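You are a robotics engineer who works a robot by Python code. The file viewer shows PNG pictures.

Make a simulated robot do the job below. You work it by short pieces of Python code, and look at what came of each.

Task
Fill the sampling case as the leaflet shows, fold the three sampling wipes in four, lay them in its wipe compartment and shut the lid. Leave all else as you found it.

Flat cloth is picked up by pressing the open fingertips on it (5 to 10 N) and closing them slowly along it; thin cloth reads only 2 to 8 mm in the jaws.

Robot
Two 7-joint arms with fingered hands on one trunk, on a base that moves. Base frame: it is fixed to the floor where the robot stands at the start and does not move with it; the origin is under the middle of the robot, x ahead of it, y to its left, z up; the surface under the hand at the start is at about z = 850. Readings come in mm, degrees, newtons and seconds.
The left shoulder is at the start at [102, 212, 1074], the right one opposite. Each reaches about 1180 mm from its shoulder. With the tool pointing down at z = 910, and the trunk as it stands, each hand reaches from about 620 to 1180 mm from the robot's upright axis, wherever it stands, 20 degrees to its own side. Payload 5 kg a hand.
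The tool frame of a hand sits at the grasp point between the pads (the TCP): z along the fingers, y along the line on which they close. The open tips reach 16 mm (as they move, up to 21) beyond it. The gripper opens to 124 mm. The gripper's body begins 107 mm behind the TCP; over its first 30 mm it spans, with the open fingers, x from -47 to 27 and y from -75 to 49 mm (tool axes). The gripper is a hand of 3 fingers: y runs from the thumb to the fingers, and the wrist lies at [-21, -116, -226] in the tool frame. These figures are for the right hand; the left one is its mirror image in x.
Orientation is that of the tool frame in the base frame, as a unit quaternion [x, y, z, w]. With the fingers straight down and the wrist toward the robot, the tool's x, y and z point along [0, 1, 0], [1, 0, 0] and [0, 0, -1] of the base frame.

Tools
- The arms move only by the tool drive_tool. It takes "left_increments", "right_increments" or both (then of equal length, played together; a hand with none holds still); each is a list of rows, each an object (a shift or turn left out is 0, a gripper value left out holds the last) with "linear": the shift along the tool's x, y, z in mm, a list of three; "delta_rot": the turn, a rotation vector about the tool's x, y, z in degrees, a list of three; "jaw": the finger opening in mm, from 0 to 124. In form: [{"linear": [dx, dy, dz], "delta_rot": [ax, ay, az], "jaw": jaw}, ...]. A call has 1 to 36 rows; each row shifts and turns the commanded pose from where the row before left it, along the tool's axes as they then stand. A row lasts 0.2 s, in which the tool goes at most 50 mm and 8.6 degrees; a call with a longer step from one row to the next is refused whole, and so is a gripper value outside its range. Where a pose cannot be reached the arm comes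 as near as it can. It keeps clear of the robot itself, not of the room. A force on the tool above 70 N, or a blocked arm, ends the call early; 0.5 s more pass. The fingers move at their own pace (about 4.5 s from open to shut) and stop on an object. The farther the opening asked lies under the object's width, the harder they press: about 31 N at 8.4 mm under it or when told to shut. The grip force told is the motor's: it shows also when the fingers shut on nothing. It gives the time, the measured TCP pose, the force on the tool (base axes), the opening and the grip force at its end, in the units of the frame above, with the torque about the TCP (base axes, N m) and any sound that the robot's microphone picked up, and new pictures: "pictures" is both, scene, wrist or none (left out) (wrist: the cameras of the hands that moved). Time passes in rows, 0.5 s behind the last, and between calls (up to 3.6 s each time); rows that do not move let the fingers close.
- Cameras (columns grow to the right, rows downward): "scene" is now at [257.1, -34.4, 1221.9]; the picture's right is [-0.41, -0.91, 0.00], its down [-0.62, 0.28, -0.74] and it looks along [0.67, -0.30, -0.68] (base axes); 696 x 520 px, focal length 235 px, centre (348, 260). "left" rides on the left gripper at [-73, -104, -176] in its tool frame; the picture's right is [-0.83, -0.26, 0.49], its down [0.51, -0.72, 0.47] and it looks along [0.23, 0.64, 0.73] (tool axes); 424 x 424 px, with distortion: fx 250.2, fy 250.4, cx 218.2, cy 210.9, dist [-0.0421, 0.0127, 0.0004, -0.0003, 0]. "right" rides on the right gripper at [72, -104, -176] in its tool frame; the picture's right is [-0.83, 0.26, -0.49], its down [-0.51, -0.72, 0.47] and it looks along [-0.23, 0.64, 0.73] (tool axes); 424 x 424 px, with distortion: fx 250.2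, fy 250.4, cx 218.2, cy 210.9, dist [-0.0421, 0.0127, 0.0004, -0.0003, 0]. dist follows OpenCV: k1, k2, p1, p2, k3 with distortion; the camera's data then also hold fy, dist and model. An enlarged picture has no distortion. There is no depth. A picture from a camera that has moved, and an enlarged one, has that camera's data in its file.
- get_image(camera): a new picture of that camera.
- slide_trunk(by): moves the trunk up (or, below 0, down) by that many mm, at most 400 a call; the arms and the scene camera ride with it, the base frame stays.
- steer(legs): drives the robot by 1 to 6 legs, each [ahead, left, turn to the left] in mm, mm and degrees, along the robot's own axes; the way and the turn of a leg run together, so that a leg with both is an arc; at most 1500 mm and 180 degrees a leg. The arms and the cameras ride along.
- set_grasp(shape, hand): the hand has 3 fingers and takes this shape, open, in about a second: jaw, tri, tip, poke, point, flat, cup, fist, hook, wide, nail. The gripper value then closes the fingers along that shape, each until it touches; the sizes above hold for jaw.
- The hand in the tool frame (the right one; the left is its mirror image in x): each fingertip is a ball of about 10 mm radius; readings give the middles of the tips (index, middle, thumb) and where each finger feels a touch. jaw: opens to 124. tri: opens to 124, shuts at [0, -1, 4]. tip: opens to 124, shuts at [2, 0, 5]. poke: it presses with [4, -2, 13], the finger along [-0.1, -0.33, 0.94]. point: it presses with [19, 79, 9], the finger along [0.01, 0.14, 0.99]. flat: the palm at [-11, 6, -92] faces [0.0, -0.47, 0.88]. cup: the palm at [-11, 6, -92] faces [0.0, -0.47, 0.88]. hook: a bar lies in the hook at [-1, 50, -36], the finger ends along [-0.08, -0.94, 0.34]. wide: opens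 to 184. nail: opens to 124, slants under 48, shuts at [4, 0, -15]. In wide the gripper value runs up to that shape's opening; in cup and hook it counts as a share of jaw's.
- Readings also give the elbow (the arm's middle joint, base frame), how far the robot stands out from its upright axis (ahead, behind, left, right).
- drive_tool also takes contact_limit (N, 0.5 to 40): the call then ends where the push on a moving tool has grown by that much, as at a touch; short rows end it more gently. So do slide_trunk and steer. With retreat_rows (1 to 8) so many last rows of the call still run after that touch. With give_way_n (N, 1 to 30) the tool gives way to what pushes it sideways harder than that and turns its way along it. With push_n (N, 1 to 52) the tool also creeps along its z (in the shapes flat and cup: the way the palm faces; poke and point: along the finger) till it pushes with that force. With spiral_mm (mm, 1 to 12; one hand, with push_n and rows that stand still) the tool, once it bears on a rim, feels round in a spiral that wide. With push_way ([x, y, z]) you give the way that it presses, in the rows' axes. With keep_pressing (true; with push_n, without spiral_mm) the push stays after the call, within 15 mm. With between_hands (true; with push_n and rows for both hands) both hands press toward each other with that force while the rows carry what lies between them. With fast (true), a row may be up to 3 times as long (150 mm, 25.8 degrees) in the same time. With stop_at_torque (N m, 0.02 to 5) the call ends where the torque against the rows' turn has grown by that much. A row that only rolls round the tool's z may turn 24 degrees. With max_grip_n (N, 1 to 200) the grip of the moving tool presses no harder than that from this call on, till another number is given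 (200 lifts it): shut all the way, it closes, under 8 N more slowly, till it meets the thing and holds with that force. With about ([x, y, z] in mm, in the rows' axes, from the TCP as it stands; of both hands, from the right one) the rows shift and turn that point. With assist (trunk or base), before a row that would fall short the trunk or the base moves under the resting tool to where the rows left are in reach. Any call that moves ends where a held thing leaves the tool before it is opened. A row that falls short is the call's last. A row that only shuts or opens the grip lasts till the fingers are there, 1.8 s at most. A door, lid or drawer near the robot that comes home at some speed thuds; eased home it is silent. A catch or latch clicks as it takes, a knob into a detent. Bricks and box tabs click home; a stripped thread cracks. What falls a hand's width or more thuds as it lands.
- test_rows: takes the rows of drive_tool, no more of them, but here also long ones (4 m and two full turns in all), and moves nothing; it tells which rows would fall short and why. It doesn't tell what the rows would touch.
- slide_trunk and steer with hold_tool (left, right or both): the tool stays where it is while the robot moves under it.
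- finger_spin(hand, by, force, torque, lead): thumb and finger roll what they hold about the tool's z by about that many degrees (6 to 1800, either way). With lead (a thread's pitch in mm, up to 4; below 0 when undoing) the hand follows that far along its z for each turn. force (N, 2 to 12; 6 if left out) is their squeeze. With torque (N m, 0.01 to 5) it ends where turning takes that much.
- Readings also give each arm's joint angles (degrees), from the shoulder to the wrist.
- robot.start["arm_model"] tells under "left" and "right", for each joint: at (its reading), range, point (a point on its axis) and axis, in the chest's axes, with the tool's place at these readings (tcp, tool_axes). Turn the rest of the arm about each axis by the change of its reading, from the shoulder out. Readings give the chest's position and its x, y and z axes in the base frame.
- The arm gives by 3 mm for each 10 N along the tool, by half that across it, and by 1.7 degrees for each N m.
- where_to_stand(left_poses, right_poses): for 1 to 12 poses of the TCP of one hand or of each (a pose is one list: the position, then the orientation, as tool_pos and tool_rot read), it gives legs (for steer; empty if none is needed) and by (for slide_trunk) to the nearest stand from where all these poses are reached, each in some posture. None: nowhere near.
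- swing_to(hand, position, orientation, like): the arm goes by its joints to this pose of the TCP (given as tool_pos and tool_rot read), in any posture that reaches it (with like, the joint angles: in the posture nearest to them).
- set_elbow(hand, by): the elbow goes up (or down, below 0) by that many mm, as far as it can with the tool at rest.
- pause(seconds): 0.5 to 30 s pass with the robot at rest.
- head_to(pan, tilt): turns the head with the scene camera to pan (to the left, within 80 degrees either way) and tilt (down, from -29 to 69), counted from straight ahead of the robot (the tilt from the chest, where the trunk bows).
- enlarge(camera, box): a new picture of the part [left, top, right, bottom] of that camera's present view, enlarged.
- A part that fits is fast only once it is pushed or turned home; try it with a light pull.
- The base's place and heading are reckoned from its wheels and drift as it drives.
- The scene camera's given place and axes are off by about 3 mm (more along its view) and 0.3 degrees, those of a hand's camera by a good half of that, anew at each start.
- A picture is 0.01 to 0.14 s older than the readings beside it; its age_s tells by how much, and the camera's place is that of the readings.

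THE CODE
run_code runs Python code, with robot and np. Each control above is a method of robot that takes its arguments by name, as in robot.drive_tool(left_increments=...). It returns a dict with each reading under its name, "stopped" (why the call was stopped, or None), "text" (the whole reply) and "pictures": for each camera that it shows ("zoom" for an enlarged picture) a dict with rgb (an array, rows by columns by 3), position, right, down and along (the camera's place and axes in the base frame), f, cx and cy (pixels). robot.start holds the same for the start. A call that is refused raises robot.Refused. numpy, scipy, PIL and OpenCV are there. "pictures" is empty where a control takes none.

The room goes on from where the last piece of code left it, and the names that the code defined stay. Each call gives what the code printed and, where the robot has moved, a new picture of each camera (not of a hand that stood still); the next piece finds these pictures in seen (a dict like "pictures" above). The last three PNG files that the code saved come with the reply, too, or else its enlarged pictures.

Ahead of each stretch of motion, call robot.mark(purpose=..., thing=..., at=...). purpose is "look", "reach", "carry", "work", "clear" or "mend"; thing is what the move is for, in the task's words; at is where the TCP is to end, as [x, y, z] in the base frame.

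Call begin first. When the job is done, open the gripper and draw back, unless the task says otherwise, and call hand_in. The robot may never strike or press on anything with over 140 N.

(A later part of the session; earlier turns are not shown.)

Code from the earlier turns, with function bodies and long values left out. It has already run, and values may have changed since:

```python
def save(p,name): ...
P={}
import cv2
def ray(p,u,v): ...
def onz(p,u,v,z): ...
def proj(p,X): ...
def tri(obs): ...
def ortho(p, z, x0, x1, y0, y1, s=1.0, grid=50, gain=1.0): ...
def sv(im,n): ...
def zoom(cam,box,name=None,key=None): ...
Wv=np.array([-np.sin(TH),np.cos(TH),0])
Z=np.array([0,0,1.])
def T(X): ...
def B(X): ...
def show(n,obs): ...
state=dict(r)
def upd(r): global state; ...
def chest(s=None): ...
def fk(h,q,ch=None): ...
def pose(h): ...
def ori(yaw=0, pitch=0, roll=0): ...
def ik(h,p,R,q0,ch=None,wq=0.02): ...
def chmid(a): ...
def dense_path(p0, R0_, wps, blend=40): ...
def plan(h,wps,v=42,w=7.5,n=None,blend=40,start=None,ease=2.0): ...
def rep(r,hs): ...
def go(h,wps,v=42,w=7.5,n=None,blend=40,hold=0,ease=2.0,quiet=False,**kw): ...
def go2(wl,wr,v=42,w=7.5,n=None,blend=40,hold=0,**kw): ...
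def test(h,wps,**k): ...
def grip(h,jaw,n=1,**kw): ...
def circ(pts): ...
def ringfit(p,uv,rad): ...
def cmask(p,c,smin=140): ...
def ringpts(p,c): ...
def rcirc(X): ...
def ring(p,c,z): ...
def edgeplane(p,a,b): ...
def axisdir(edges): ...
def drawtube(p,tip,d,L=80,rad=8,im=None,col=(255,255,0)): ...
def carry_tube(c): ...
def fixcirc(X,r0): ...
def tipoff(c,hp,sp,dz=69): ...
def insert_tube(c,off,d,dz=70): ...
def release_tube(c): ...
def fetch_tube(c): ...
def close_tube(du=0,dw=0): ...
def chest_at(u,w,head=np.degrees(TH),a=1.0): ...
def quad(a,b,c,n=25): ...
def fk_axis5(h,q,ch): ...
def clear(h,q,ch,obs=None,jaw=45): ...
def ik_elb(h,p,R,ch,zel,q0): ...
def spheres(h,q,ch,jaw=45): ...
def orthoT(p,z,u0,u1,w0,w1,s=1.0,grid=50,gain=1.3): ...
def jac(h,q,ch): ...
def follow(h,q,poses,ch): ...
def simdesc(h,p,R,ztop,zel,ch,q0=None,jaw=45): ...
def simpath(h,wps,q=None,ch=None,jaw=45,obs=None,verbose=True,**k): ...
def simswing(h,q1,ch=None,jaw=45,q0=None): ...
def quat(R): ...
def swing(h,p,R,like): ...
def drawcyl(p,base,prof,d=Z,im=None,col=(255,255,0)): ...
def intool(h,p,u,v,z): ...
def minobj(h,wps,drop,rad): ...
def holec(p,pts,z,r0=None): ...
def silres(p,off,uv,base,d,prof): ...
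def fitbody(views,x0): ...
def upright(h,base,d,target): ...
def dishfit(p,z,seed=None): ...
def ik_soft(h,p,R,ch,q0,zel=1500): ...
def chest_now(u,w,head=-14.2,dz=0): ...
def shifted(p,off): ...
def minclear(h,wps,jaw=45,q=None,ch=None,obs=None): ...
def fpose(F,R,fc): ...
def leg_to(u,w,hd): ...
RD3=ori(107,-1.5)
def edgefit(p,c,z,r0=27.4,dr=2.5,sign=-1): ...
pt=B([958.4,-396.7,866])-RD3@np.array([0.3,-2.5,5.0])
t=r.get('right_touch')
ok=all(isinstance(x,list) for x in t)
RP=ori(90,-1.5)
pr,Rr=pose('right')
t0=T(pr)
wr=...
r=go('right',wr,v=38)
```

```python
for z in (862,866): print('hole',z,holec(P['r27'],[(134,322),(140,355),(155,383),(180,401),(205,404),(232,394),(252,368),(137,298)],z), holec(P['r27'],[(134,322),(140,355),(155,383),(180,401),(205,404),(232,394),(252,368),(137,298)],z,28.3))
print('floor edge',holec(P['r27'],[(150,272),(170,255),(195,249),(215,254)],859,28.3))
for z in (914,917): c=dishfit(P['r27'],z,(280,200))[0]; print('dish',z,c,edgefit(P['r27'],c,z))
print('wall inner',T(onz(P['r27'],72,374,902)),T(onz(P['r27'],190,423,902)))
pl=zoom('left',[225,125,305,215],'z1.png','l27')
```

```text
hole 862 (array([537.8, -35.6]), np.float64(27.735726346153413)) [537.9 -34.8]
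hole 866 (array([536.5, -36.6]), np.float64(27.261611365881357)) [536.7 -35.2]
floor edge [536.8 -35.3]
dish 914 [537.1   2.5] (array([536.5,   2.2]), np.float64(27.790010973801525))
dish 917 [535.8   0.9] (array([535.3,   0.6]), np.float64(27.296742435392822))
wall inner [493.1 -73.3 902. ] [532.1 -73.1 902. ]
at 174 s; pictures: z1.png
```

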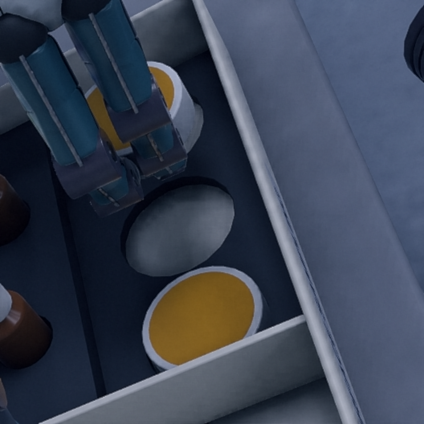

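```python
go('right',[(B([538,-4.2,897]),RP,None,8),(B([538,-4.2,886]),RP)],v=10,quiet=True)
r=go('right',[(B([538,-4.2,875]),RP)],v=2.5,ease=0,contact_limit=2.5)
zset=T(pose('right')[0])[2]
if r['stopped'] and 877<zset<885:
    robot.mark(purpose='work',thing='slide the second dish into its hole',at=B([538,-35,900]).tolist())
    grip('right',58,0)
    tips=np.array(state['right_fingertips']); fc=tips[:2].mean(0); fc[0]=0
    pr,Rr=pose('right'); F0=T(pr+Rr@fc); print(F0)
    wps=[]
    for pit,adv in [(-9,0),(-17,1),(-25,2),(-32,4)]:
        R=ori(90,pit); wps.append((*fpose(B([F0[0],F0[1]-adv,F0[2]+.5]),R,fc),None,0))
    minclear('right',wps,58)
    r=go('right',wps,w=5,v=20)
    zoom('right',[96,180,276,360],'z1.png','r28'); print(dishfit(P['r28'],880,(280,200)))
    zoom('left',[225,125,305,215],'z2.png','l28')
```

```text
STOPPED: stopped in row 5 (right hand): the force on the tool changed by as much as was asked; the commanded pose now lies on the row's line, as far along as the tool got
right T [538.   -4.4 880.6] F(T) [ 0.  -0.4  0.3] grip 46.6 9.1 q [  93.   16. -119.  124.   33.  -45.   56.] elb [ 790. -454. 1276.]
   | right_touch: [[5.6, 25.3, 4.7], [-11.8, 25.5, 6.0], [-1.1, -28.0, 2.9]]
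   | right joints allow a turn about the tool's z of: [120.0, -40.0]
   | stopped in row 5 (right hand): the force on the tool changed by as much as was asked; the commanded pose now lies on the row's line, as far along as the tool got
right T [538.   -4.5 880.4] F(T) [ 0.2 -0.7 -0.2] grip 58.1 0.1 q [  93.   16. -119.  124.   33.  -45.   56.] elb [ 790. -454. 1276.]
   | left_mean force: [-0.25, 0.0, 0.13]
   | right_mean force: [-0.01, -0.46, 0.05]
   | right joints allow a turn about the tool's z of: [120.0, -40.0]
tips [[8.3, 37.5, 4.8], [-14.8, 38.8, 5.0], [0.3, -39.9, 3.1]]
[538.   33.5 874.6]
min clear ('fore', 93) at [538.  -4. 881.] end q [ 106.   -3. -121.  111.   79.  -56.   41.]
right T [537.5   0.5 899.5] F(T) [ 0.4 -0.3 -0.3] grip 58.1 0.1 q [  98.    1. -114.  111.   74.  -65.   38.] elb [ 776. -327. 1320.]
   | right joints allow a turn about the tool's z of: [110.0, -150.0]
(array([535.9, -10.9]), np.float64(23.21503853550019))
at 181 s; pictures: scene, right, z1.png, z2.png
```

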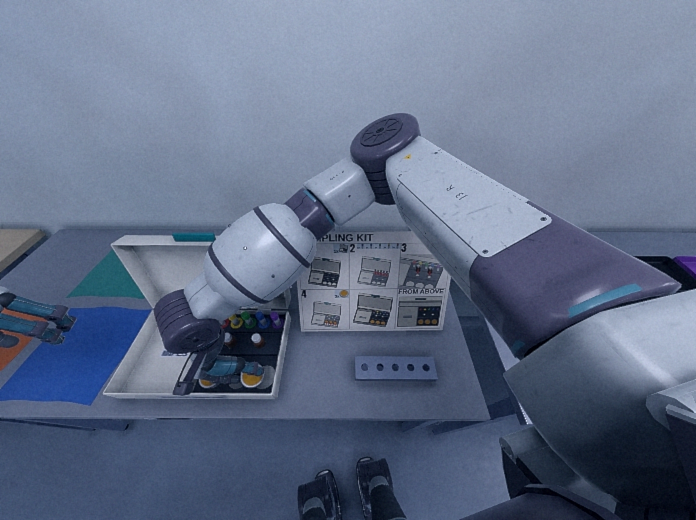

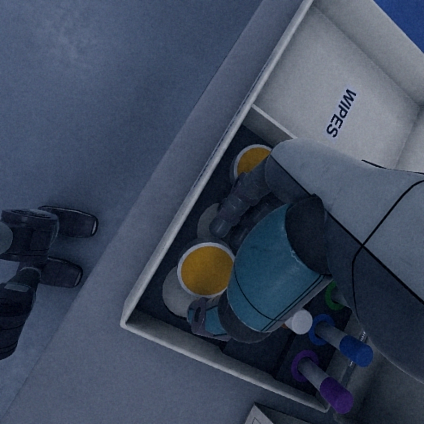

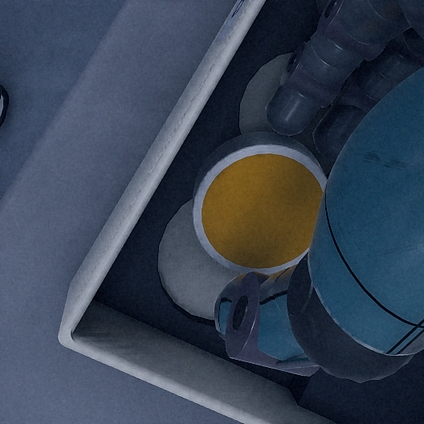

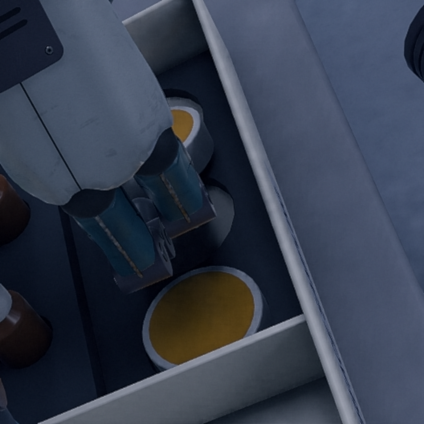

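```python
hc=holec(P['r28'],[(193,200),(172,218),(159,248),(160,275),(175,302),(197,318)],861,28.3); dc=edgefit(P['r28'],dishfit(P['r28'],880,(280,200))[0],880); print(hc,dc)
pr,Rr=pose('right'); F1=T(pr+Rr@fc); print(F1)
Fend=B([538+np.clip(hc[0]-dc[0][0],-1.5,1.5)*0.6,-5.8,874.6])
r=go('right',[fpose(Fend,R,fc)],v=3.5,ease=0,contact_limit=2.2)
pr,Rr=pose('right'); print('finger centre',T(pr+Rr@fc))
zoom('right',[96,180,276,360],'z1.png','r29'); print(dishfit(P['r29'],874,(280,200)))
zoom('left',[225,115,305,205],'z2.png','l29'); zoom('scene',[185,325,305,415],'z3.png','s29')
```

```text
[537.3 -34.1] (array([535.2,  -9.8]), np.float64(26.56411114710847))
[537.6  30.3 875.2]
STOPPED: stopped in row 11 (right hand): the force on the tool changed by as much as was asked; the commanded pose now lies on the row's line, as far along as the tool got
right T [538.9 -31.  899.3] F(T) [ 0.3  0.4 -0.1] grip 58.7 0.1 q [ 100.    4. -116.  115.   72.  -64.   40.] elb [ 783. -352. 1325.]
   | right_touch: [[5.7, 32.5, 10.5], -, -]
   | right joints allow a turn about the tool's z of: [120.0, -170.0]
   | stopped in row 11 (right hand): the force on the tool changed by as much as was asked; the commanded pose now lies on the row's line, as far along as the tool got
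finger centre [539.   -1.1 875.1]
(array([539.5, -35.4]), np.float64(24.038842524373674))
at 184 s; pictures: scene, right, z1.png, z2.png, z3.png
```

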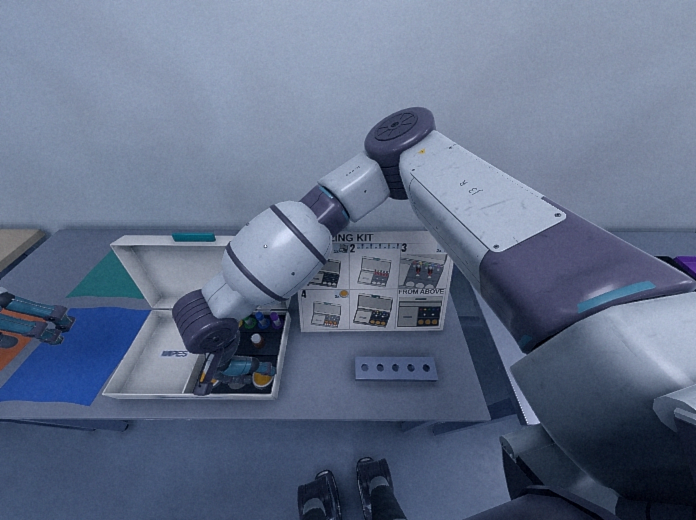

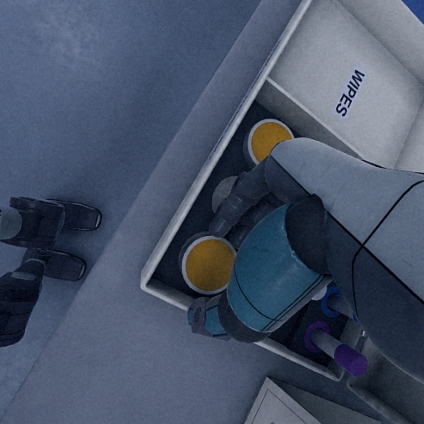

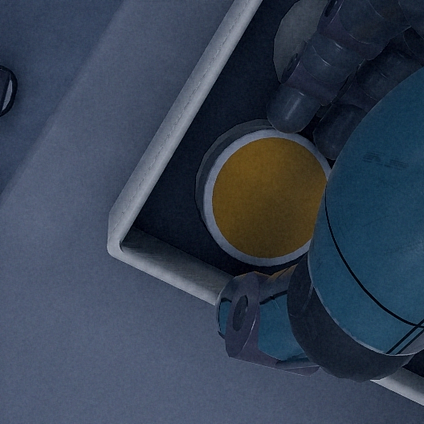

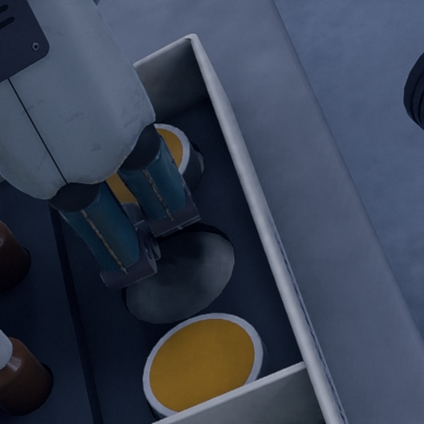

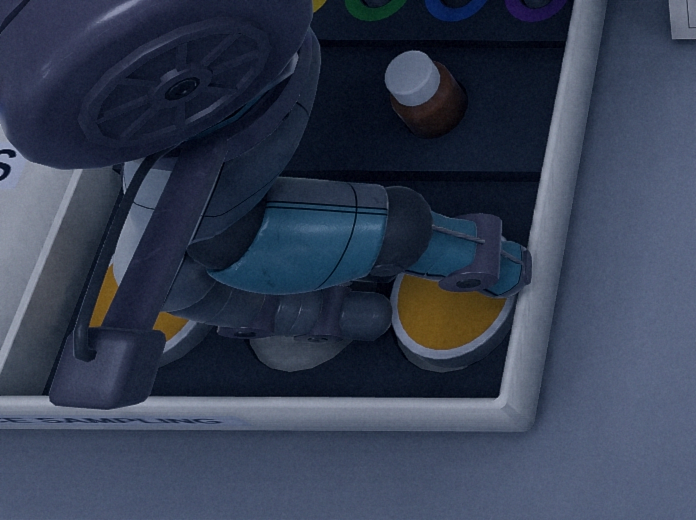

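```python
pr,Rr=pose('right'); RD1=ori(122,-1.5)
wr=[(pr+Wv*3+Z*70,Rr,None,30),(B([660,-110,1190]),ori(100,-10),80,90),(B([915,-205,1195]),RD1,None,60),(B([922,-206,1080]),RD1)]
q=simpath('right',wr,jaw=78); simpath('right',[(B([922,-206,870]),RD1)],q=q,jaw=78)
print(robot.test_rows(right_increments=plan('right',wr)[0])['text'])
if minclear('right',wr,78)>35:
    robot.mark(purpose='reach',thing='third dish, behind the leaflet',at=B([922,-206,870]).tolist())
    r=go('right',wr,v=42)
    r=upd(robot.set_grasp(shape='tip',hand='right')); rep(r,['right']); print(state['right_fingertips'])
    simpath('right',[(B([922,-206,870]),RD1)],jaw=78)
    zoom('scene',[185,325,305,415],'z3.png','s30')
    zoom('left',[225,115,305,205],'z2.png','l30')
```

```text
right 19 rows end q [ 97.  42. -90.  90. 119. -71. -67.] elb [ 756. -658. 1330.] min clear ('fing', 52) row 18 end [('fing', 52), ('fore', 57)] err 0.0 qmin [  97.    4. -115.   90.   73.  -75.  -67.] qmax [114.  44. -87. 127. 122. -60.  40.]
right 7 rows end q [ 84.  38. -94.  80. 114. -61. -78.] elb [ 750. -630. 1233.] min clear ('fore', 10) row 6 end [('fore', 10), ('cuff', 84)] err 0.0 qmin [ 84.  38. -94.  80. 114. -71. -78.] qmax [ 97.  42. -90.  89. 119. -61. -67.]
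every row is in reach
right fingertips at the last pose, as now bent (base frame): [[825.0, -388.0, 1075.0], [847.0, -381.0, 1075.0], [857.0, -461.0, 1079.0]]
min clear ('fing', 52) at [ 922. -206. 1080.] end q [ 97.  42. -89.  90. 119. -72. -67.]
right T [ 922.3 -204.6 1081.4] F(T) [ 0.7 -0.   0.1] grip 78.5 0.0 q [ 97.  42. -88.  89. 118. -72. -66.] elb [ 757. -656. 1327.]
   | right joints allow a turn about the tool's z of: [210.0, -120.0]
right T [ 922.  -204.6 1081.4] F(T) [ 0.7 -0.1  0. ] grip 110.9 0.1 q [ 97.  42. -88.  89. 118. -72. -66.] elb [ 757. -656. 1327.]
[[-0.7, 69.2, 3.2], [-12.5, -3.4, -51.1], [-0.4, -71.0, 1.8]]
right 8 rows end q [ 83.  38. -93.  80. 113. -61. -78.] elb [ 749. -630. 1229.] min clear ('fore', 8) row 7 end [('fore', 8), ('cuff', 84)] err 0.0 qmin [ 83.  38. -93.  80. 113. -71. -78.] qmax [ 96.  42. -89.  89. 118. -61. -66.]
at 189 s; pictures: scene, right, z3.png, z2.png
```

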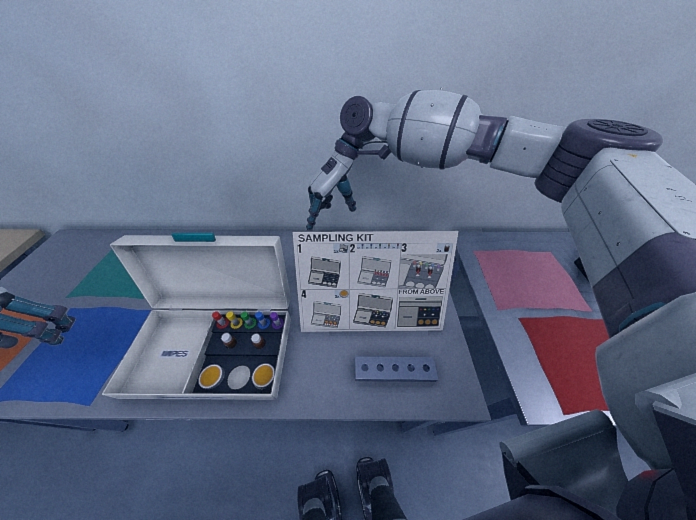

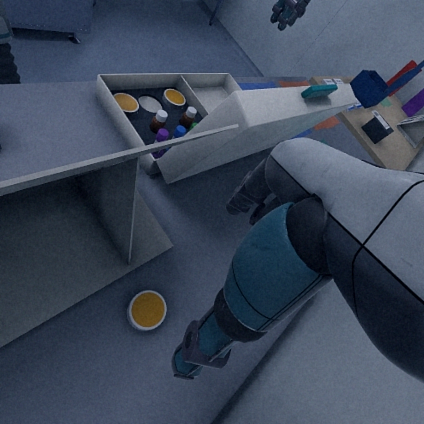

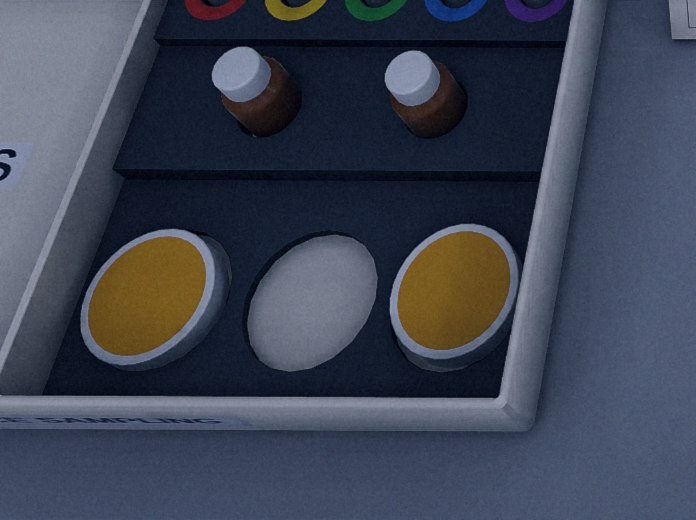

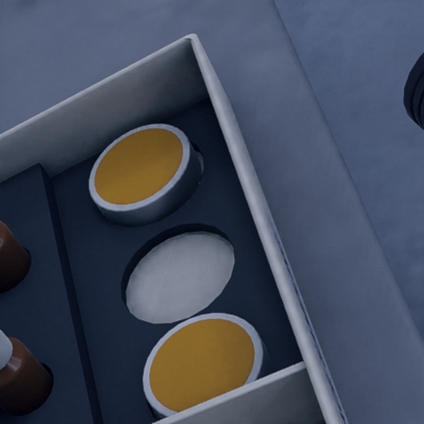

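```python
P['r30f']=seen['right']; p=zoom('right',[108,270,188,350],None,'r30'); c=dishfit(p,871)[0]; print(c)
r=upd(robot.set_elbow(hand='right',by=115)); rep(r,['right'])
wr=[(B([c[0],c[1],920]),RD1,78)]
q=simpath('right',wr,jaw=78); simpath('right',[(B([c[0],c[1],870]),RD1)],q=q,jaw=78)
if minclear('right',wr,78)>35:
    r=go('right',wr,v=25)
    zoom('right',[106,190,276,360],'z1.png','r31'); print(state['right_fingertips'])
    for z in (869,872): print(z,dishfit(P['r31'],z),edgefit(P['r31'],dishfit(P['r31'],z)[0],z))
    simpath('right',[(B([c[0],c[1],870]),RD1)],jaw=78)
```

```text
[ 923.4 -209.9]
right T [ 922.5 -204.2 1081.8] F(T) [ 0.6 -0.  -0.1] grip 119.0 0.1 q [ 117.   38. -119.   90.  140.  -58.  -78.] elb [ 759. -632. 1447.]
right 6 rows end q [ 104.   36. -121.   84.  137.  -51.  -86.] elb [ 776. -611. 1359.] min clear ('fing', 51) row 0 end [('fore', 56), ('cam', 72)] err 0.0 qmin [ 104.   36. -121.   84.  137.  -58.  -86.] qmax [ 116.   38. -119.   89.  139.  -51.  -78.]
right 3 rows end q [ 100.   34. -121.   80.  137.  -49.  -89.] elb [ 778. -599. 1328.] min clear ('fore', 46) row 2 end [('fore', 46), ('cuff', 83)] err 0.0 qmin [ 100.   34. -121.   80.  137.  -50.  -89.] qmax [ 103.   35. -121.   83.  137.  -49.  -86.]
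min clear ('fing', 51) at [ 922. -205. 1066.] end q [ 104.   36. -121.   84.  137.  -51.  -86.]
right T [ 922.8 -210.1  920.4] F(T) [ 0.5 -0.2  0.3] grip 78.8 0.1 q [ 102.   36. -118.   84.  134.  -52.  -84.] elb [ 774. -616. 1347.]
   | right joints allow a turn about the tool's z of: [40.0, -120.0]
[[-0.2, 48.8, 5.3], [-13.7, -4.3, -56.9], [-0.3, -50.2, 4.4]]
869 (array([ 923.9, -208.8]), np.float64(24.252997839970387)) (array([ 923.8, -209.2]), np.float64(28.08831326450109))
872 (array([ 923.8, -210.4]), np.float64(23.938023842039613)) (array([ 923.6, -210.8]), np.float64(27.72494815381512))
right 3 rows end q [  98.   35. -117.   80.  134.  -50.  -87.] elb [ 775. -605. 1316.] min clear ('fore', 41) row 2 end [('fore', 41), ('cuff', 83)] err 0.0 qmin [  98.   35. -118.   80.  134.  -52.  -87.] qmax [ 101.   36. -117.   83.  134.  -50.  -84.]
at 193 s; pictures: scene, right, z1.png
```

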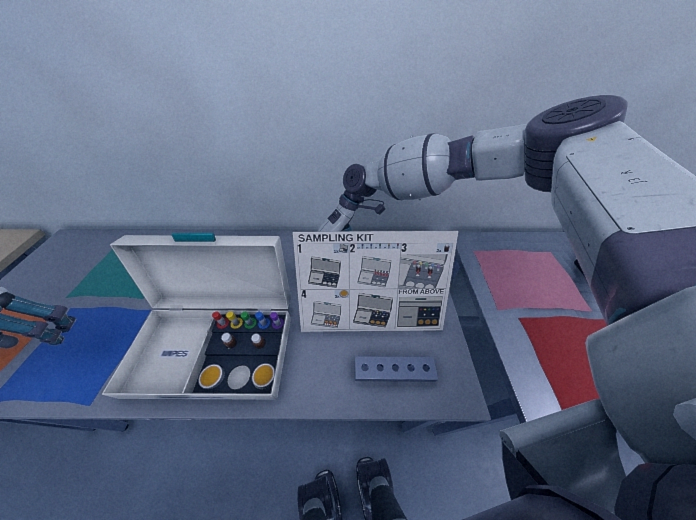

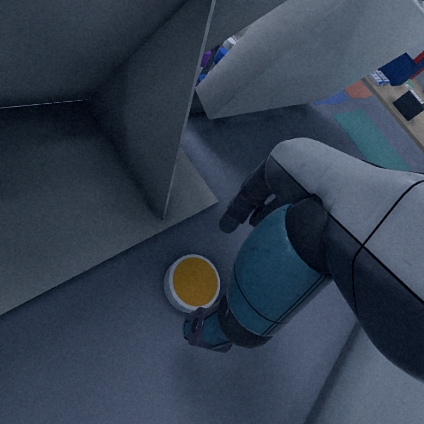

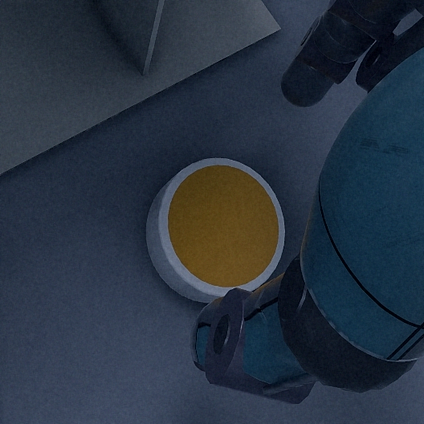

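```python
RD1=ori(122,-0.5)
pt=B([923.7,-210.1,866])-RD1@np.array([3.0,-3.0,5.0]); print(T(pt))
go('right',[(pt+Z*22,RD1,70,8),(pt+Z*7,RD1)],v=18,quiet=True)
r=go('right',[(pt-Z*0.3,RD1)],v=3.5,ease=0,contact_limit=2.5)
zoom('right',[106,180,276,350],'z1.png','r32')
c=edgefit(P['r32'],dishfit(P['r32'],871)[0],871)[0]; pr,Rr=pose('right'); ct=Rr.T@(B([*c,871])-pr); print(c,ct)
if np.linalg.norm(ct[:2]-[3,-3])<3:
    r=grip('right',36,4,max_grip_n=10)
    zoom('right',[106,180,276,350],'z2.png','r33')
```

```text
[ 924.6 -205.9  871. ]
right T [ 925.6 -205.4  870.9] F(T) [0.6 0.1 0.3] grip 70.4 0.1 q [  98.   35. -117.   79.  135.  -51.  -88.] elb [ 775. -603. 1312.]
   | right joints allow a turn about the tool's z of: [40.0, -120.0]
[ 923.4 -211.2] [ 4.9 -3.8 -0.1]
right T [ 924.4 -205.6  871.1] F(T) [ 0.4 -0.1  0.2] grip 49.7 10.0 q [  98.   35. -117.   80.  135.  -51.  -88.] elb [ 775. -603. 1312.]
   | left_mean force: [-0.19, 0.04, -0.1]
   | right_mean force: [0.25, -0.24, 0.24]
   | right_touch: [[1.1, 25.6, 5.4], -, [0.5, -28.4, 3.0]]
   | right joints allow a turn about the tool's z of: [40.0, -120.0]
tips [[0.7, 33.3, 5.2], [-13.3, -4.4, -70.1], [-0.2, -37.9, 3.5]]
at 197 s; pictures: scene, right, z1.png, z2.png
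```

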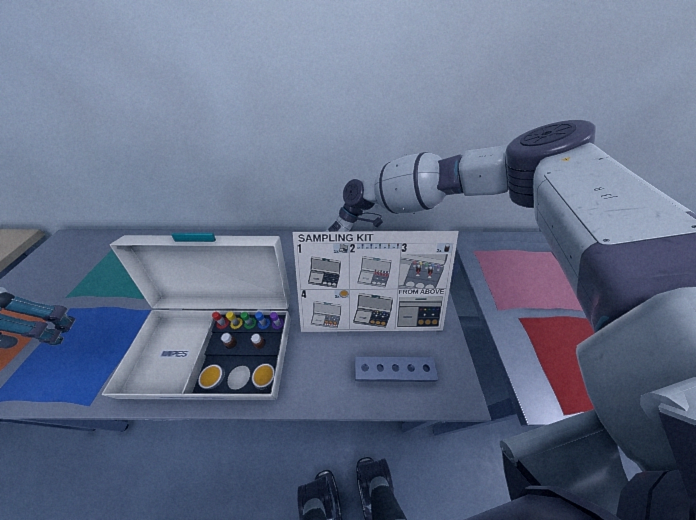

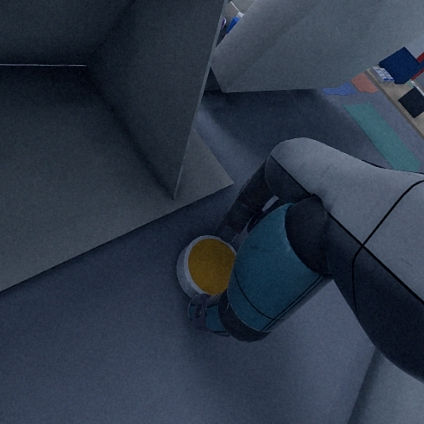

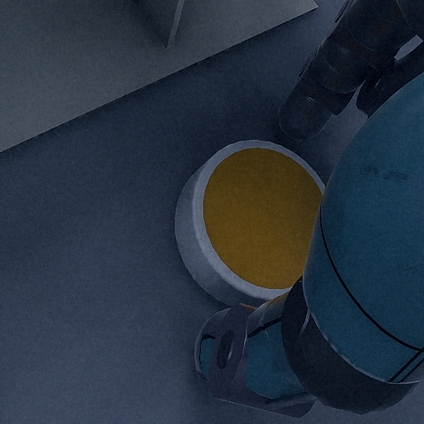

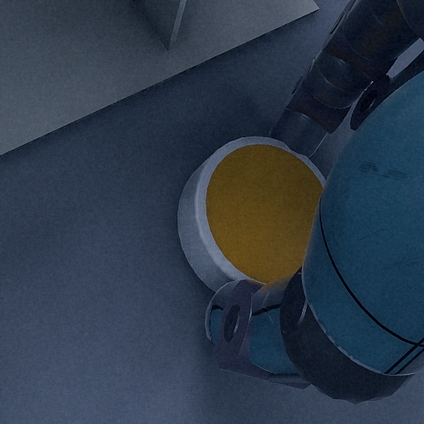

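```python
pr,Rr=pose('right'); t0=T(pr); RM=ori(124,-0.5)
wr=[(B([t0[0],t0[1],1195]),Rr,None,70),(B([690,-100,1195]),RM,None,90),(B([538,32,1040]),RM,None,70),(B([538,33,905]),RM)]
mc=minclear('right',wr,50); print(minobj('right',wr,10,30))
print(robot.test_rows(right_increments=plan('right',wr,v=34)[0])['text'])
simpath('right',wr+[(B([538,33,876]),RM)],jaw=50)
if mc>30:
    robot.mark(purpose='carry',thing='third dish',at=B([538,33,877]).tolist())
    r=go('right',wr,v=34)
    zoom('right',[96,170,286,360],'z1.png','r34'); zoom('left',[225,115,305,205],'z2.png','l34'); zoom('scene',[185,325,305,415],'z3.png','s34')
    print(clear('right',state['right_joint angles'],chest()))
```

```text
min clear ('fore', 44) at [ 925. -205.  876.] end q [ 122.   -8. -140.  114.  117.    3.  -25.]
42.16360074109883
every row is in reach
right fingertips at the last pose, as now bent (base frame): [[518.0, -68.0, 900.0], [544.0, -97.0, 975.0], [543.0, -133.0, 903.0]]
right 25 rows end q [ 120.  -10. -143.  112.  116.    5.  -25.] elb [ 734. -255. 1478.] min clear ('fore', 47) row 0 end [('fore', 80), ('cuff', 97)] err 0.0 qmin [  98.  -10. -143.   80.  116.  -65.  -87.] qmax [ 129.   40. -113.  122.  140.    5.  -24.]
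right T [538.6  33.8 905.7] F(T) [ 0.4 -0.1 -0.3] grip 49.1 10.0 q [ 104.    9. -122.  114.   81.  -24.   -5.] elb [ 792. -390. 1356.]
   | right_touch: [[1.4, 26.1, 5.0], -, [1.2, -28.1, 4.0]]
   | right joints allow a turn about the tool's z of: [0.0, 0.0]
[('fore', 73), ('cuff', 105)]
at 204 s; pictures: scene, right, z1.png, z2.png, z3.png
```

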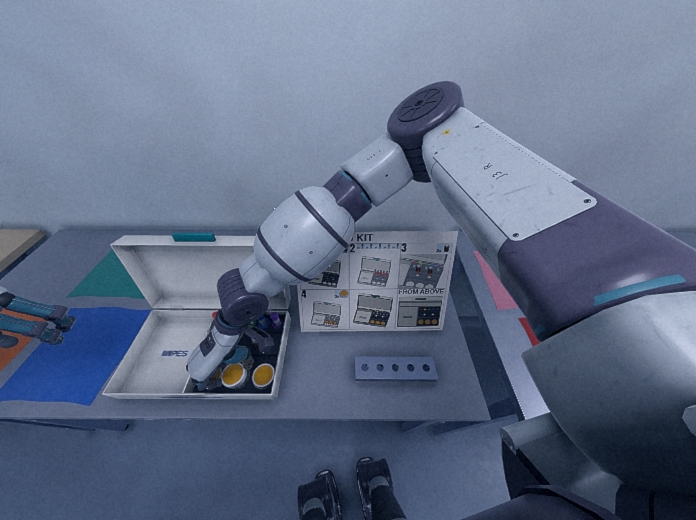

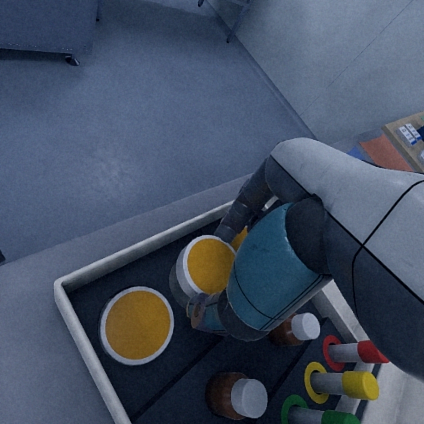

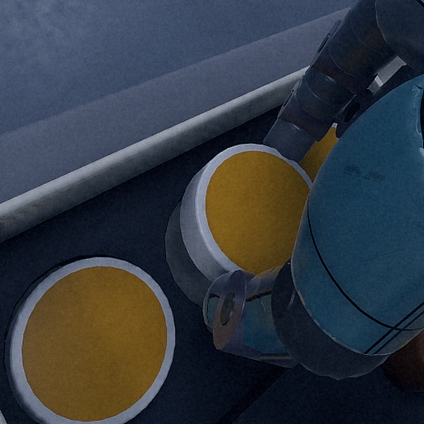

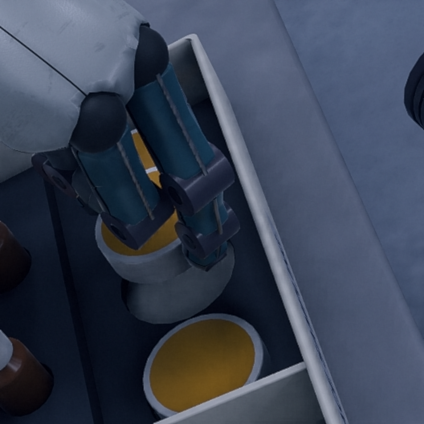

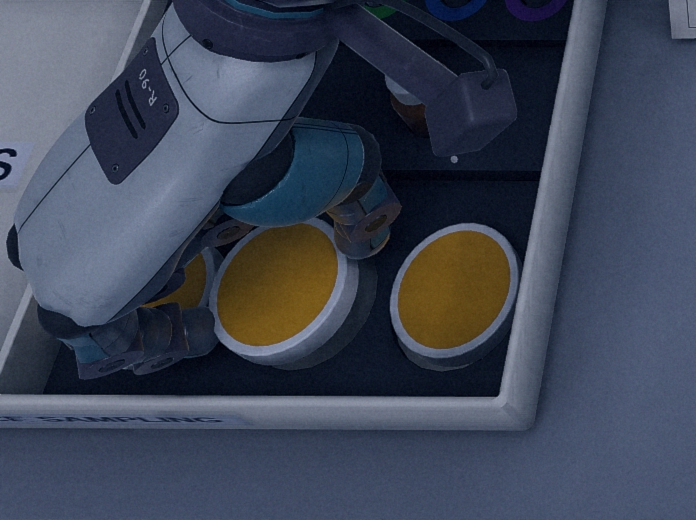

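```python
hs=holec(P['s30'],[(246,328),(252,355),(272,369),(300,370),(335,355),(362,325),(378,280),(370,250),(290,245),(330,232),(355,234)],863.5)
hl=holec(P['l30'],[(122,285),(140,250),(175,228),(210,223),(232,240),(235,262),(222,292),(190,316),(155,323),(128,308)],863.5)
hr=holec(P['r34'],[(183,200),(168,225),(167,255),(180,287),(200,305)],858,28.3)
print(hs,hl,hr)
print('neighbour',dishfit(P['r34'],874,(95,340)),dishfit(P['s34'],874,(455,290)),dishfit(P['l30'],874,(140,165)))
for z in (900,903,906):
    print(z,dishfit(P['s34'],z,(280,285))[0]-hs[0],dishfit(P['r34'],z,(255,210))[0]-hr,holec(P['l34'],[(96,228),(100,243),(112,254),(135,258),(160,252),(178,243)],z,27.4)-hl[0])
DISH=[(0,27.4),(8,27.4),(16,27.4)]
views=[(P['s34'],hr-hs[0],DISH,[(210,305),(213,335),(232,357),(262,365),(292,365),(325,348),(348,318),(358,280),(222,265),(245,238)]),
(P['r34'],[0,0],DISH,[(275,150),(250,143),(220,152),(195,178),(181,205),(183,238),(197,266),(213,281)]),
(P['l34'],hr-hl[0],DISH,[(96,228),(100,250),(113,272),(135,283),(160,281),(185,270)])]
base,d=fitbody(views,[537,31,888,0.1,0.1]); print(T(base)[:2]-hr)
```

```text
(array([536.1,  32.4]), np.float64(28.726953814400492)) (array([536.8,  28.1]), np.float64(28.900053995490712)) [539.6  34.2]
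neighbour (array([541.3, -35.2]), np.float64(24.21825580576558)) (array([537.5, -34.1]), np.float64(23.74320769043875)) (array([539.3, -40.6]), np.float64(23.577932487330912))
900 [-3.1  0.4] [-3.7 -0.5] [-2.9 -8.9]
903 [-3.8 -0.9] [-3.8 -2.6] [-3.7 -5.9]
906 [-4.6 -2.3] [-3.8 -4.6] [-4.5 -3. ]
base [535.7  32.8 886.9] lean [-3.9 -5.6] rms 1.13
[-3.9 -1.4]
at 204 s; pictures: none, as the robot has not moved
```

```python
hr=np.array([539.9,31.3])
TOP=[(15.9,23.7),(16,23.7)]
def orange(p,seed):
    hsv=cv2.cvtColor(cv2.GaussianBlur(p['rgb'],(3,3),0),cv2.COLOR_RGB2HSV).astype(int)
    m=((hsv[...,0]>10)&(hsv[...,0]<30)&(hsv[...,1]>90)&(hsv[...,2]>30)).astype(np.uint8)
    cs,_=cv2.findContours(m,cv2.RETR_EXTERNAL,cv2.CHAIN_APPROX_NONE)
    return min([c for c in cs if len(c)>20],key=lambda c:np.linalg.norm(c[:,0].mean(0)-seed))[:,0,:]+.5
a=orange(P['s34'],(280,285)); a=a[a[:,1]>240][::10]
b=orange(P['r34'],(255,210)); b=b[(b[:,0]<280)&(b[:,1]<262)][::10]
views=[(P['s34'],hr-hs[0],TOP,a.tolist()),(P['r34'],[0,0],[(15.9,24.1),(16,24.1)],b.tolist()),
(P['s34'],hr-hs[0],DISH,[(262,365),(292,365),(325,348),(348,318),(358,280)]),(P['r34'],[0,0],DISH,[(195,178),(181,205),(183,238),(197,266),(213,281)])]
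base,d=fitbody(views,[537,31,888,0.1,0.1]); print(T(base)[:2]-hr)
sv(np.hstack([drawcyl(P['r34'],base,[(0,27.4),(16,27.4)],d),cv2.resize(drawcyl(P['s34'],base-B([*(hr-hs[0]),0]),[(0,27.4),(16,27.4)],d),(568,424)),drawcyl(P['l34'],base-B([*(hr-hl[0]),0]),[(0,27.4),(16,27.4)],d)]),'o1.png')
```

```text
base [534.8  29.4 889.1] lean [2.1 0.2] rms 0.48
[-5.1 -1.9]
at 204 s; pictures: o1.png
```

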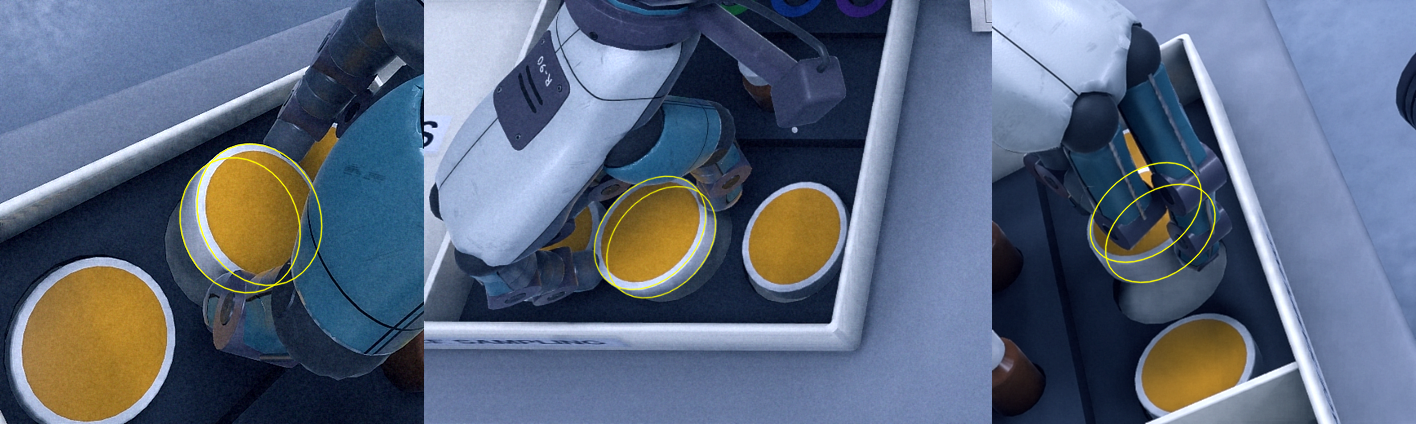

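```python
pr,Rr=pose('right'); t0=T(pr); tx=t0[:2]+[4.7,1.8]
r=go('right',[(B([*tx,896]),Rr,None,5),(B([*tx,885]),Rr)],v=8)
zoom('right',[96,170,286,360],'z1.png','r35'); zoom('left',[225,115,305,205],'z2.png','l35'); zoom('scene',[185,325,305,415],'z3.png','s35')
zt=T(pose('right')[0])[2]-1
print(dishfit(P['s35'],zt,(295,290))[0]-hs[0],dishfit(P['r35'],zt,(255,210))[0]-dishfit(P['r35'],874,(95,340))[0]-[-1.4,66.5],dishfit(P['s35'],874,(455,290)))
```

```text
right T [543.2  35.7 884.6] F(T) [ 0.5 -0.6 -0.1] grip 49.1 9.8 q [  96.   12. -117.  112.   79.  -30.   -9.] elb [ 791. -412. 1298.]
   | right_touch: [[0.8, 26.1, 4.6], -, [0.8, -28.5, 4.6]]
   | right joints allow a turn about the tool's z of: [110.0, -180.0]
[0.6 1.2] [0.8 2. ] (array([537.5, -34.1]), np.float64(23.74665250567713))
at 205 s; pictures: scene, right, z1.png, z2.png, z3.png
```

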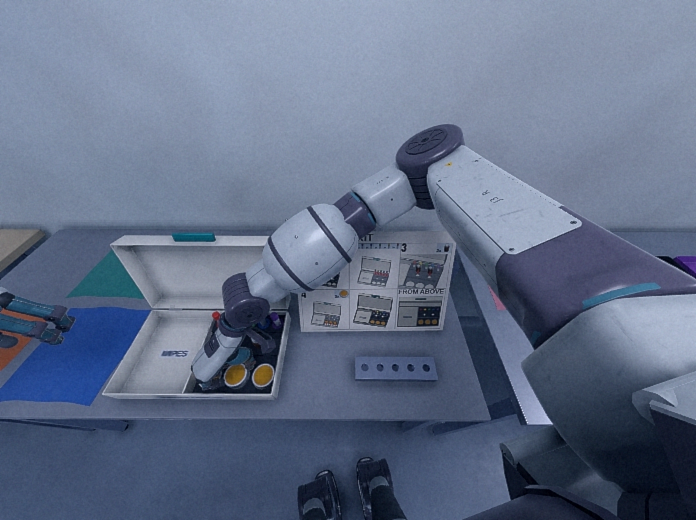

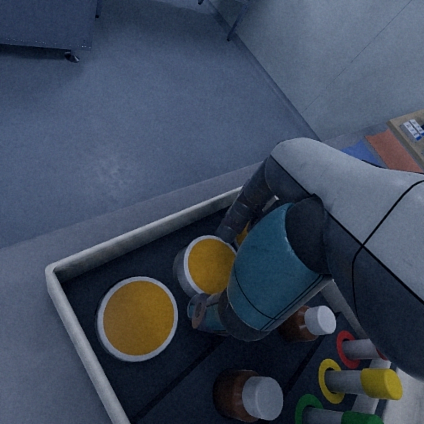

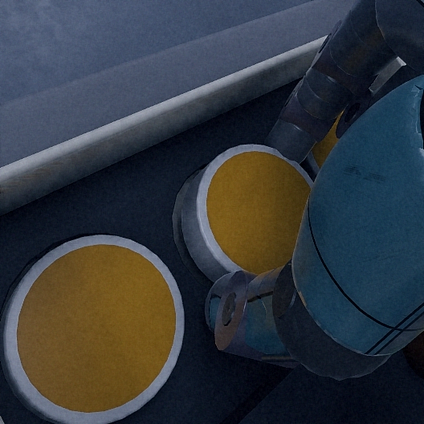

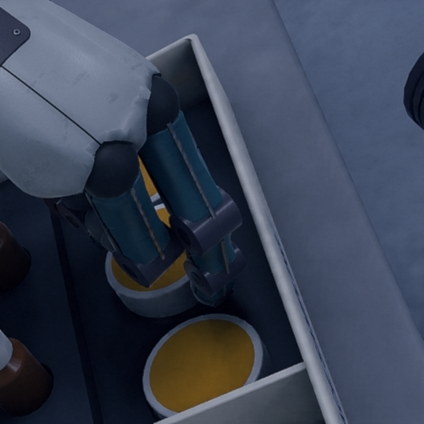

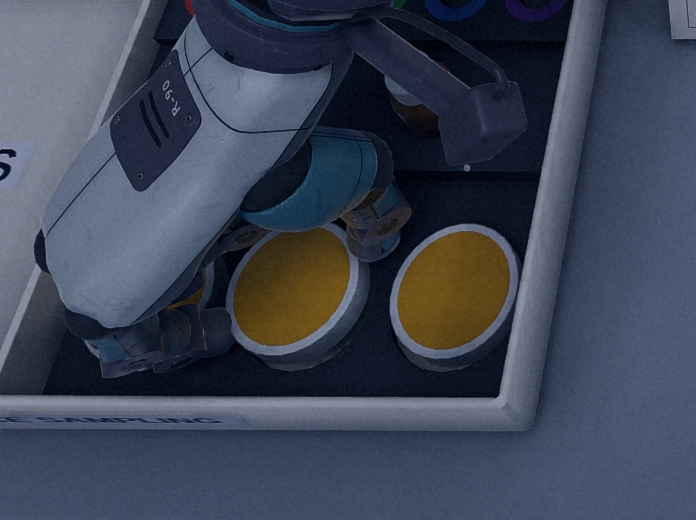

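```python
pr,Rr=pose('right'); t0=T(pr); tx=t0[:2]+[-0.4,-1.0]
r=go('right',[(B([*tx,883.5]),Rr,None,0),(B([*tx,873]),Rr)],v=1.8,ease=0,contact_limit=2.2)
zoom('right',[96,170,286,360],'z1.png','r36'); zoom('left',[225,115,305,205],'z2.png','l36'); zoom('scene',[185,325,305,415],'z3.png','s36')
```

```text
STOPPED: stopped in row 5 (right hand): the force on the tool changed by as much as was asked; the commanded pose now lies on the row's line, as far along as the tool got
right T [542.8  34.  879.4] F(T) [ 0.7 -0.4  0.4] grip 49.3 10.0 q [  93.   13. -115.  112.   78.  -33.  -10.] elb [ 789. -424. 1275.]
   | right_touch: [[0.3, 27.6, 6.2], -, [0.0, -28.1, 2.7]]
   | right joints allow a turn about the tool's z of: [110.0, -180.0]
   | stopped in row 5 (right hand): the force on the tool changed by as much as was asked; the commanded pose now lies on the row's line, as far along as the tool got
at 207 s; pictures: scene, right, z1.png, z2.png, z3.png
```

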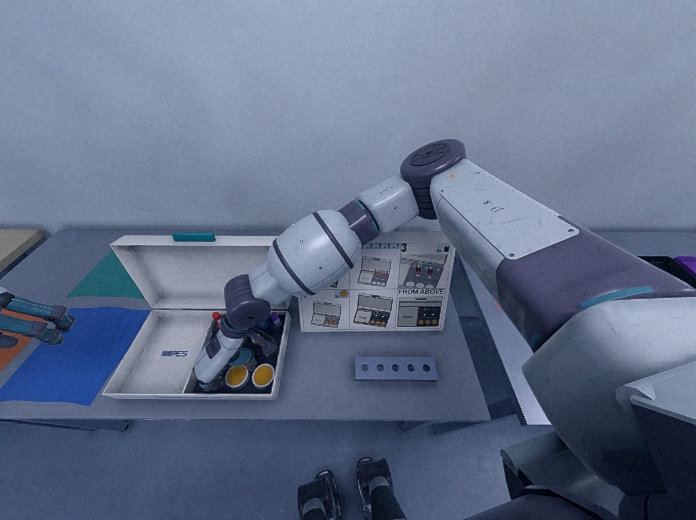

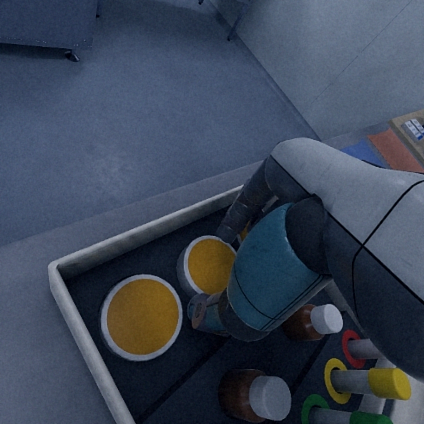

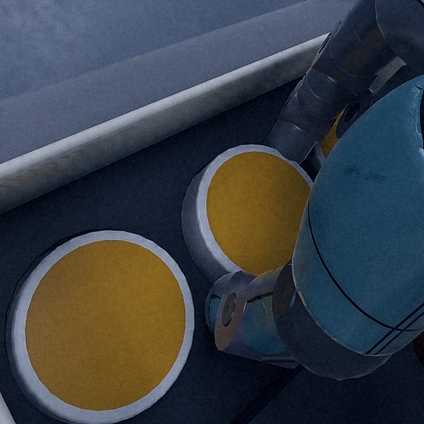

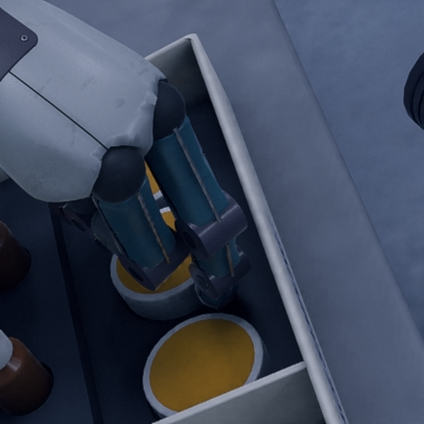

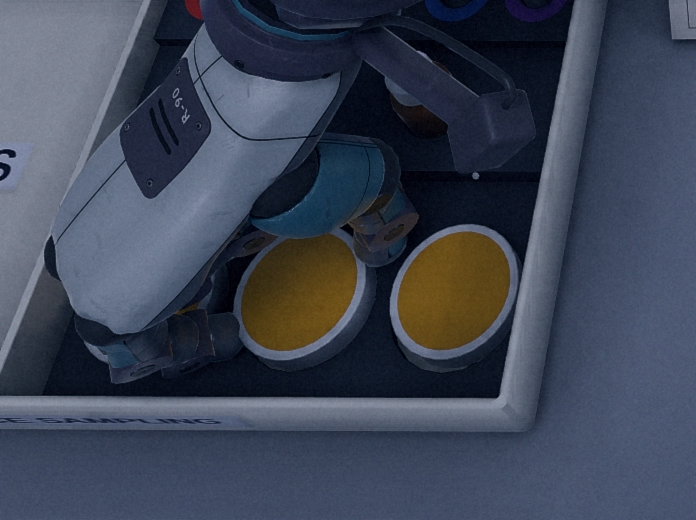

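```python
pr,Rr=pose('right')
robot.mark(purpose='clear',thing='third dish',at=B([545,-60,1040]).tolist())
r=grip('right',58,0)
wr=[(pr+Z*70,Rr,None,25),(B([545,-60,1050]),ori(90))]
if minclear('right',wr,60)>30: r=go('right',wr,v=35)
zoom('left',[225,115,305,205],'z2.png','l37'); zoom('scene',[185,300,305,410],'z3.png','s37')
P['r37f']=robot.get_image(camera='right')['pictures']['right']; u_=proj(P['r37f'],B([537,30,874])); zoom('right',[u_[0]-60,u_[1]-60,u_[0]+60,u_[1]+60],'z1.png','r37')
```

```text
right T [542.8  34.  879.6] F(T) [ 0.6 -0.2  0.8] grip 59.0 0.1 q [  93.   13. -115.  112.   78.  -33.  -10.] elb [ 789. -424. 1275.]
   | left_mean force: [-0.08, -0.04, 0.04]
   | right_mean force: [0.74, -0.59, 0.68]
   | right_touch: [[3.4, 41.8, 16.1], -, -]
   | right joints allow a turn about the tool's z of: [110.0, -180.0]
tips [[0.1, 38.8, 5.0], [-13.3, -2.8, -70.9], [0.9, -41.0, 4.4]]
min clear ('fore', 59) at [543.  34. 884.] end q [ 100.   29. -102.  139.   54.  -54.   45.]
right T [ 544.2  -60.  1049.3] F(T) [0.4 0.  0. ] grip 58.7 0.1 q [  99.   29. -101.  139.   53.  -55.   45.] elb [ 788. -555. 1331.]
   | right joints allow a turn about the tool's z of: [110.0, -220.0]
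at 210 s; pictures: scene, right, z2.png, z3.png, z1.png
```

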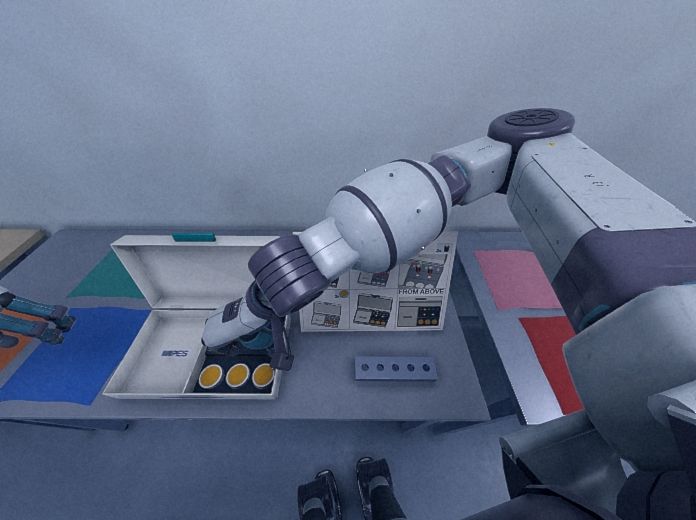

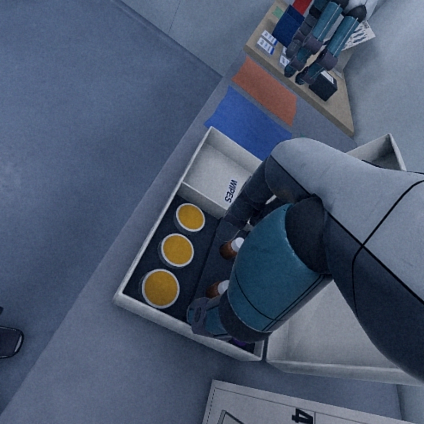

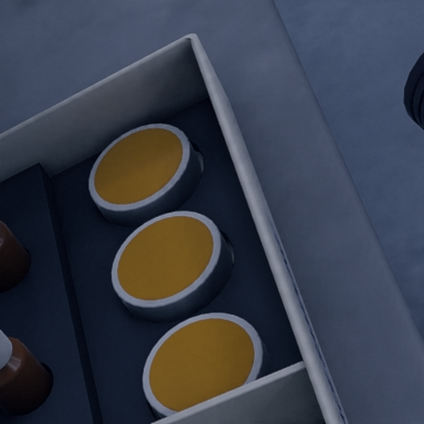

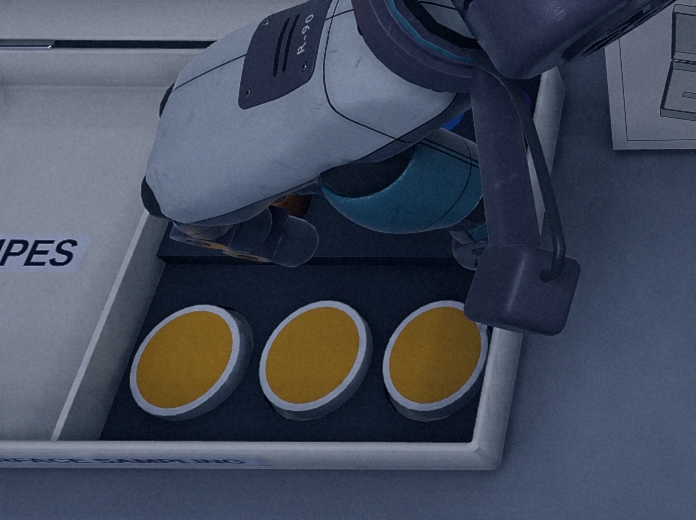

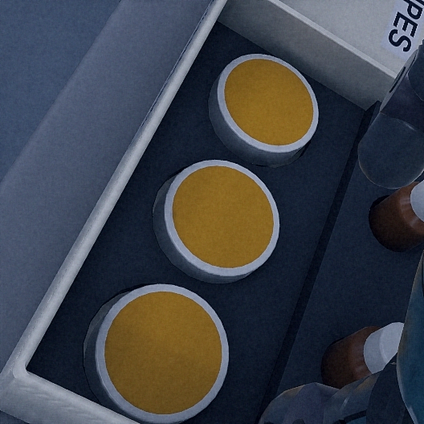

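```python
for z in (871,874,877):
    print(z,'right',[dishfit(P['r37'],z,s)[0].round(1).tolist()+[round(dishfit(P['r37'],z,s)[1],2)] for s in [(268,100),(225,215),(165,352)]])
    print(z,'left',[dishfit(P['l37'],z,s)[0].round(1).tolist() for s in [(200,360),(167,255),(140,165)]])
sv(orthoT(P['s23f'],853,400,1150,250,1150,1.0,50),'o1.png')
sv(orthoT(P['H'],853,400,1150,250,1150,1.0,50),'o2.png')
zoom('right',[230,0,390,140],'z1.png')
```

```text
871 right [[539.2, 102.6, np.float64(24.29)], [541.4, 32.9, np.float64(24.31)], [541.6, -34.6, np.float64(24.31)]]
871 left [[537.0, 92.2], [539.5, 23.2], [539.9, -43.9]]
874 right [[538.6, 100.4, np.float64(24.08)], [540.8, 31.2, np.float64(24.11)], [541.0, -35.7, np.float64(24.1)]]
874 left [[536.5, 94.6], [538.9, 26.1], [539.3, -40.5]]
877 right [[538.0, 98.1, np.float64(23.88)], [540.2, 29.6, np.float64(23.9)], [540.4, -36.8, np.float64(23.9)]]
877 left [[535.9, 97.0], [538.3, 29.1], [538.7, -37.0]]
at 210 s; pictures: o1.png, o2.png, z1.png
```

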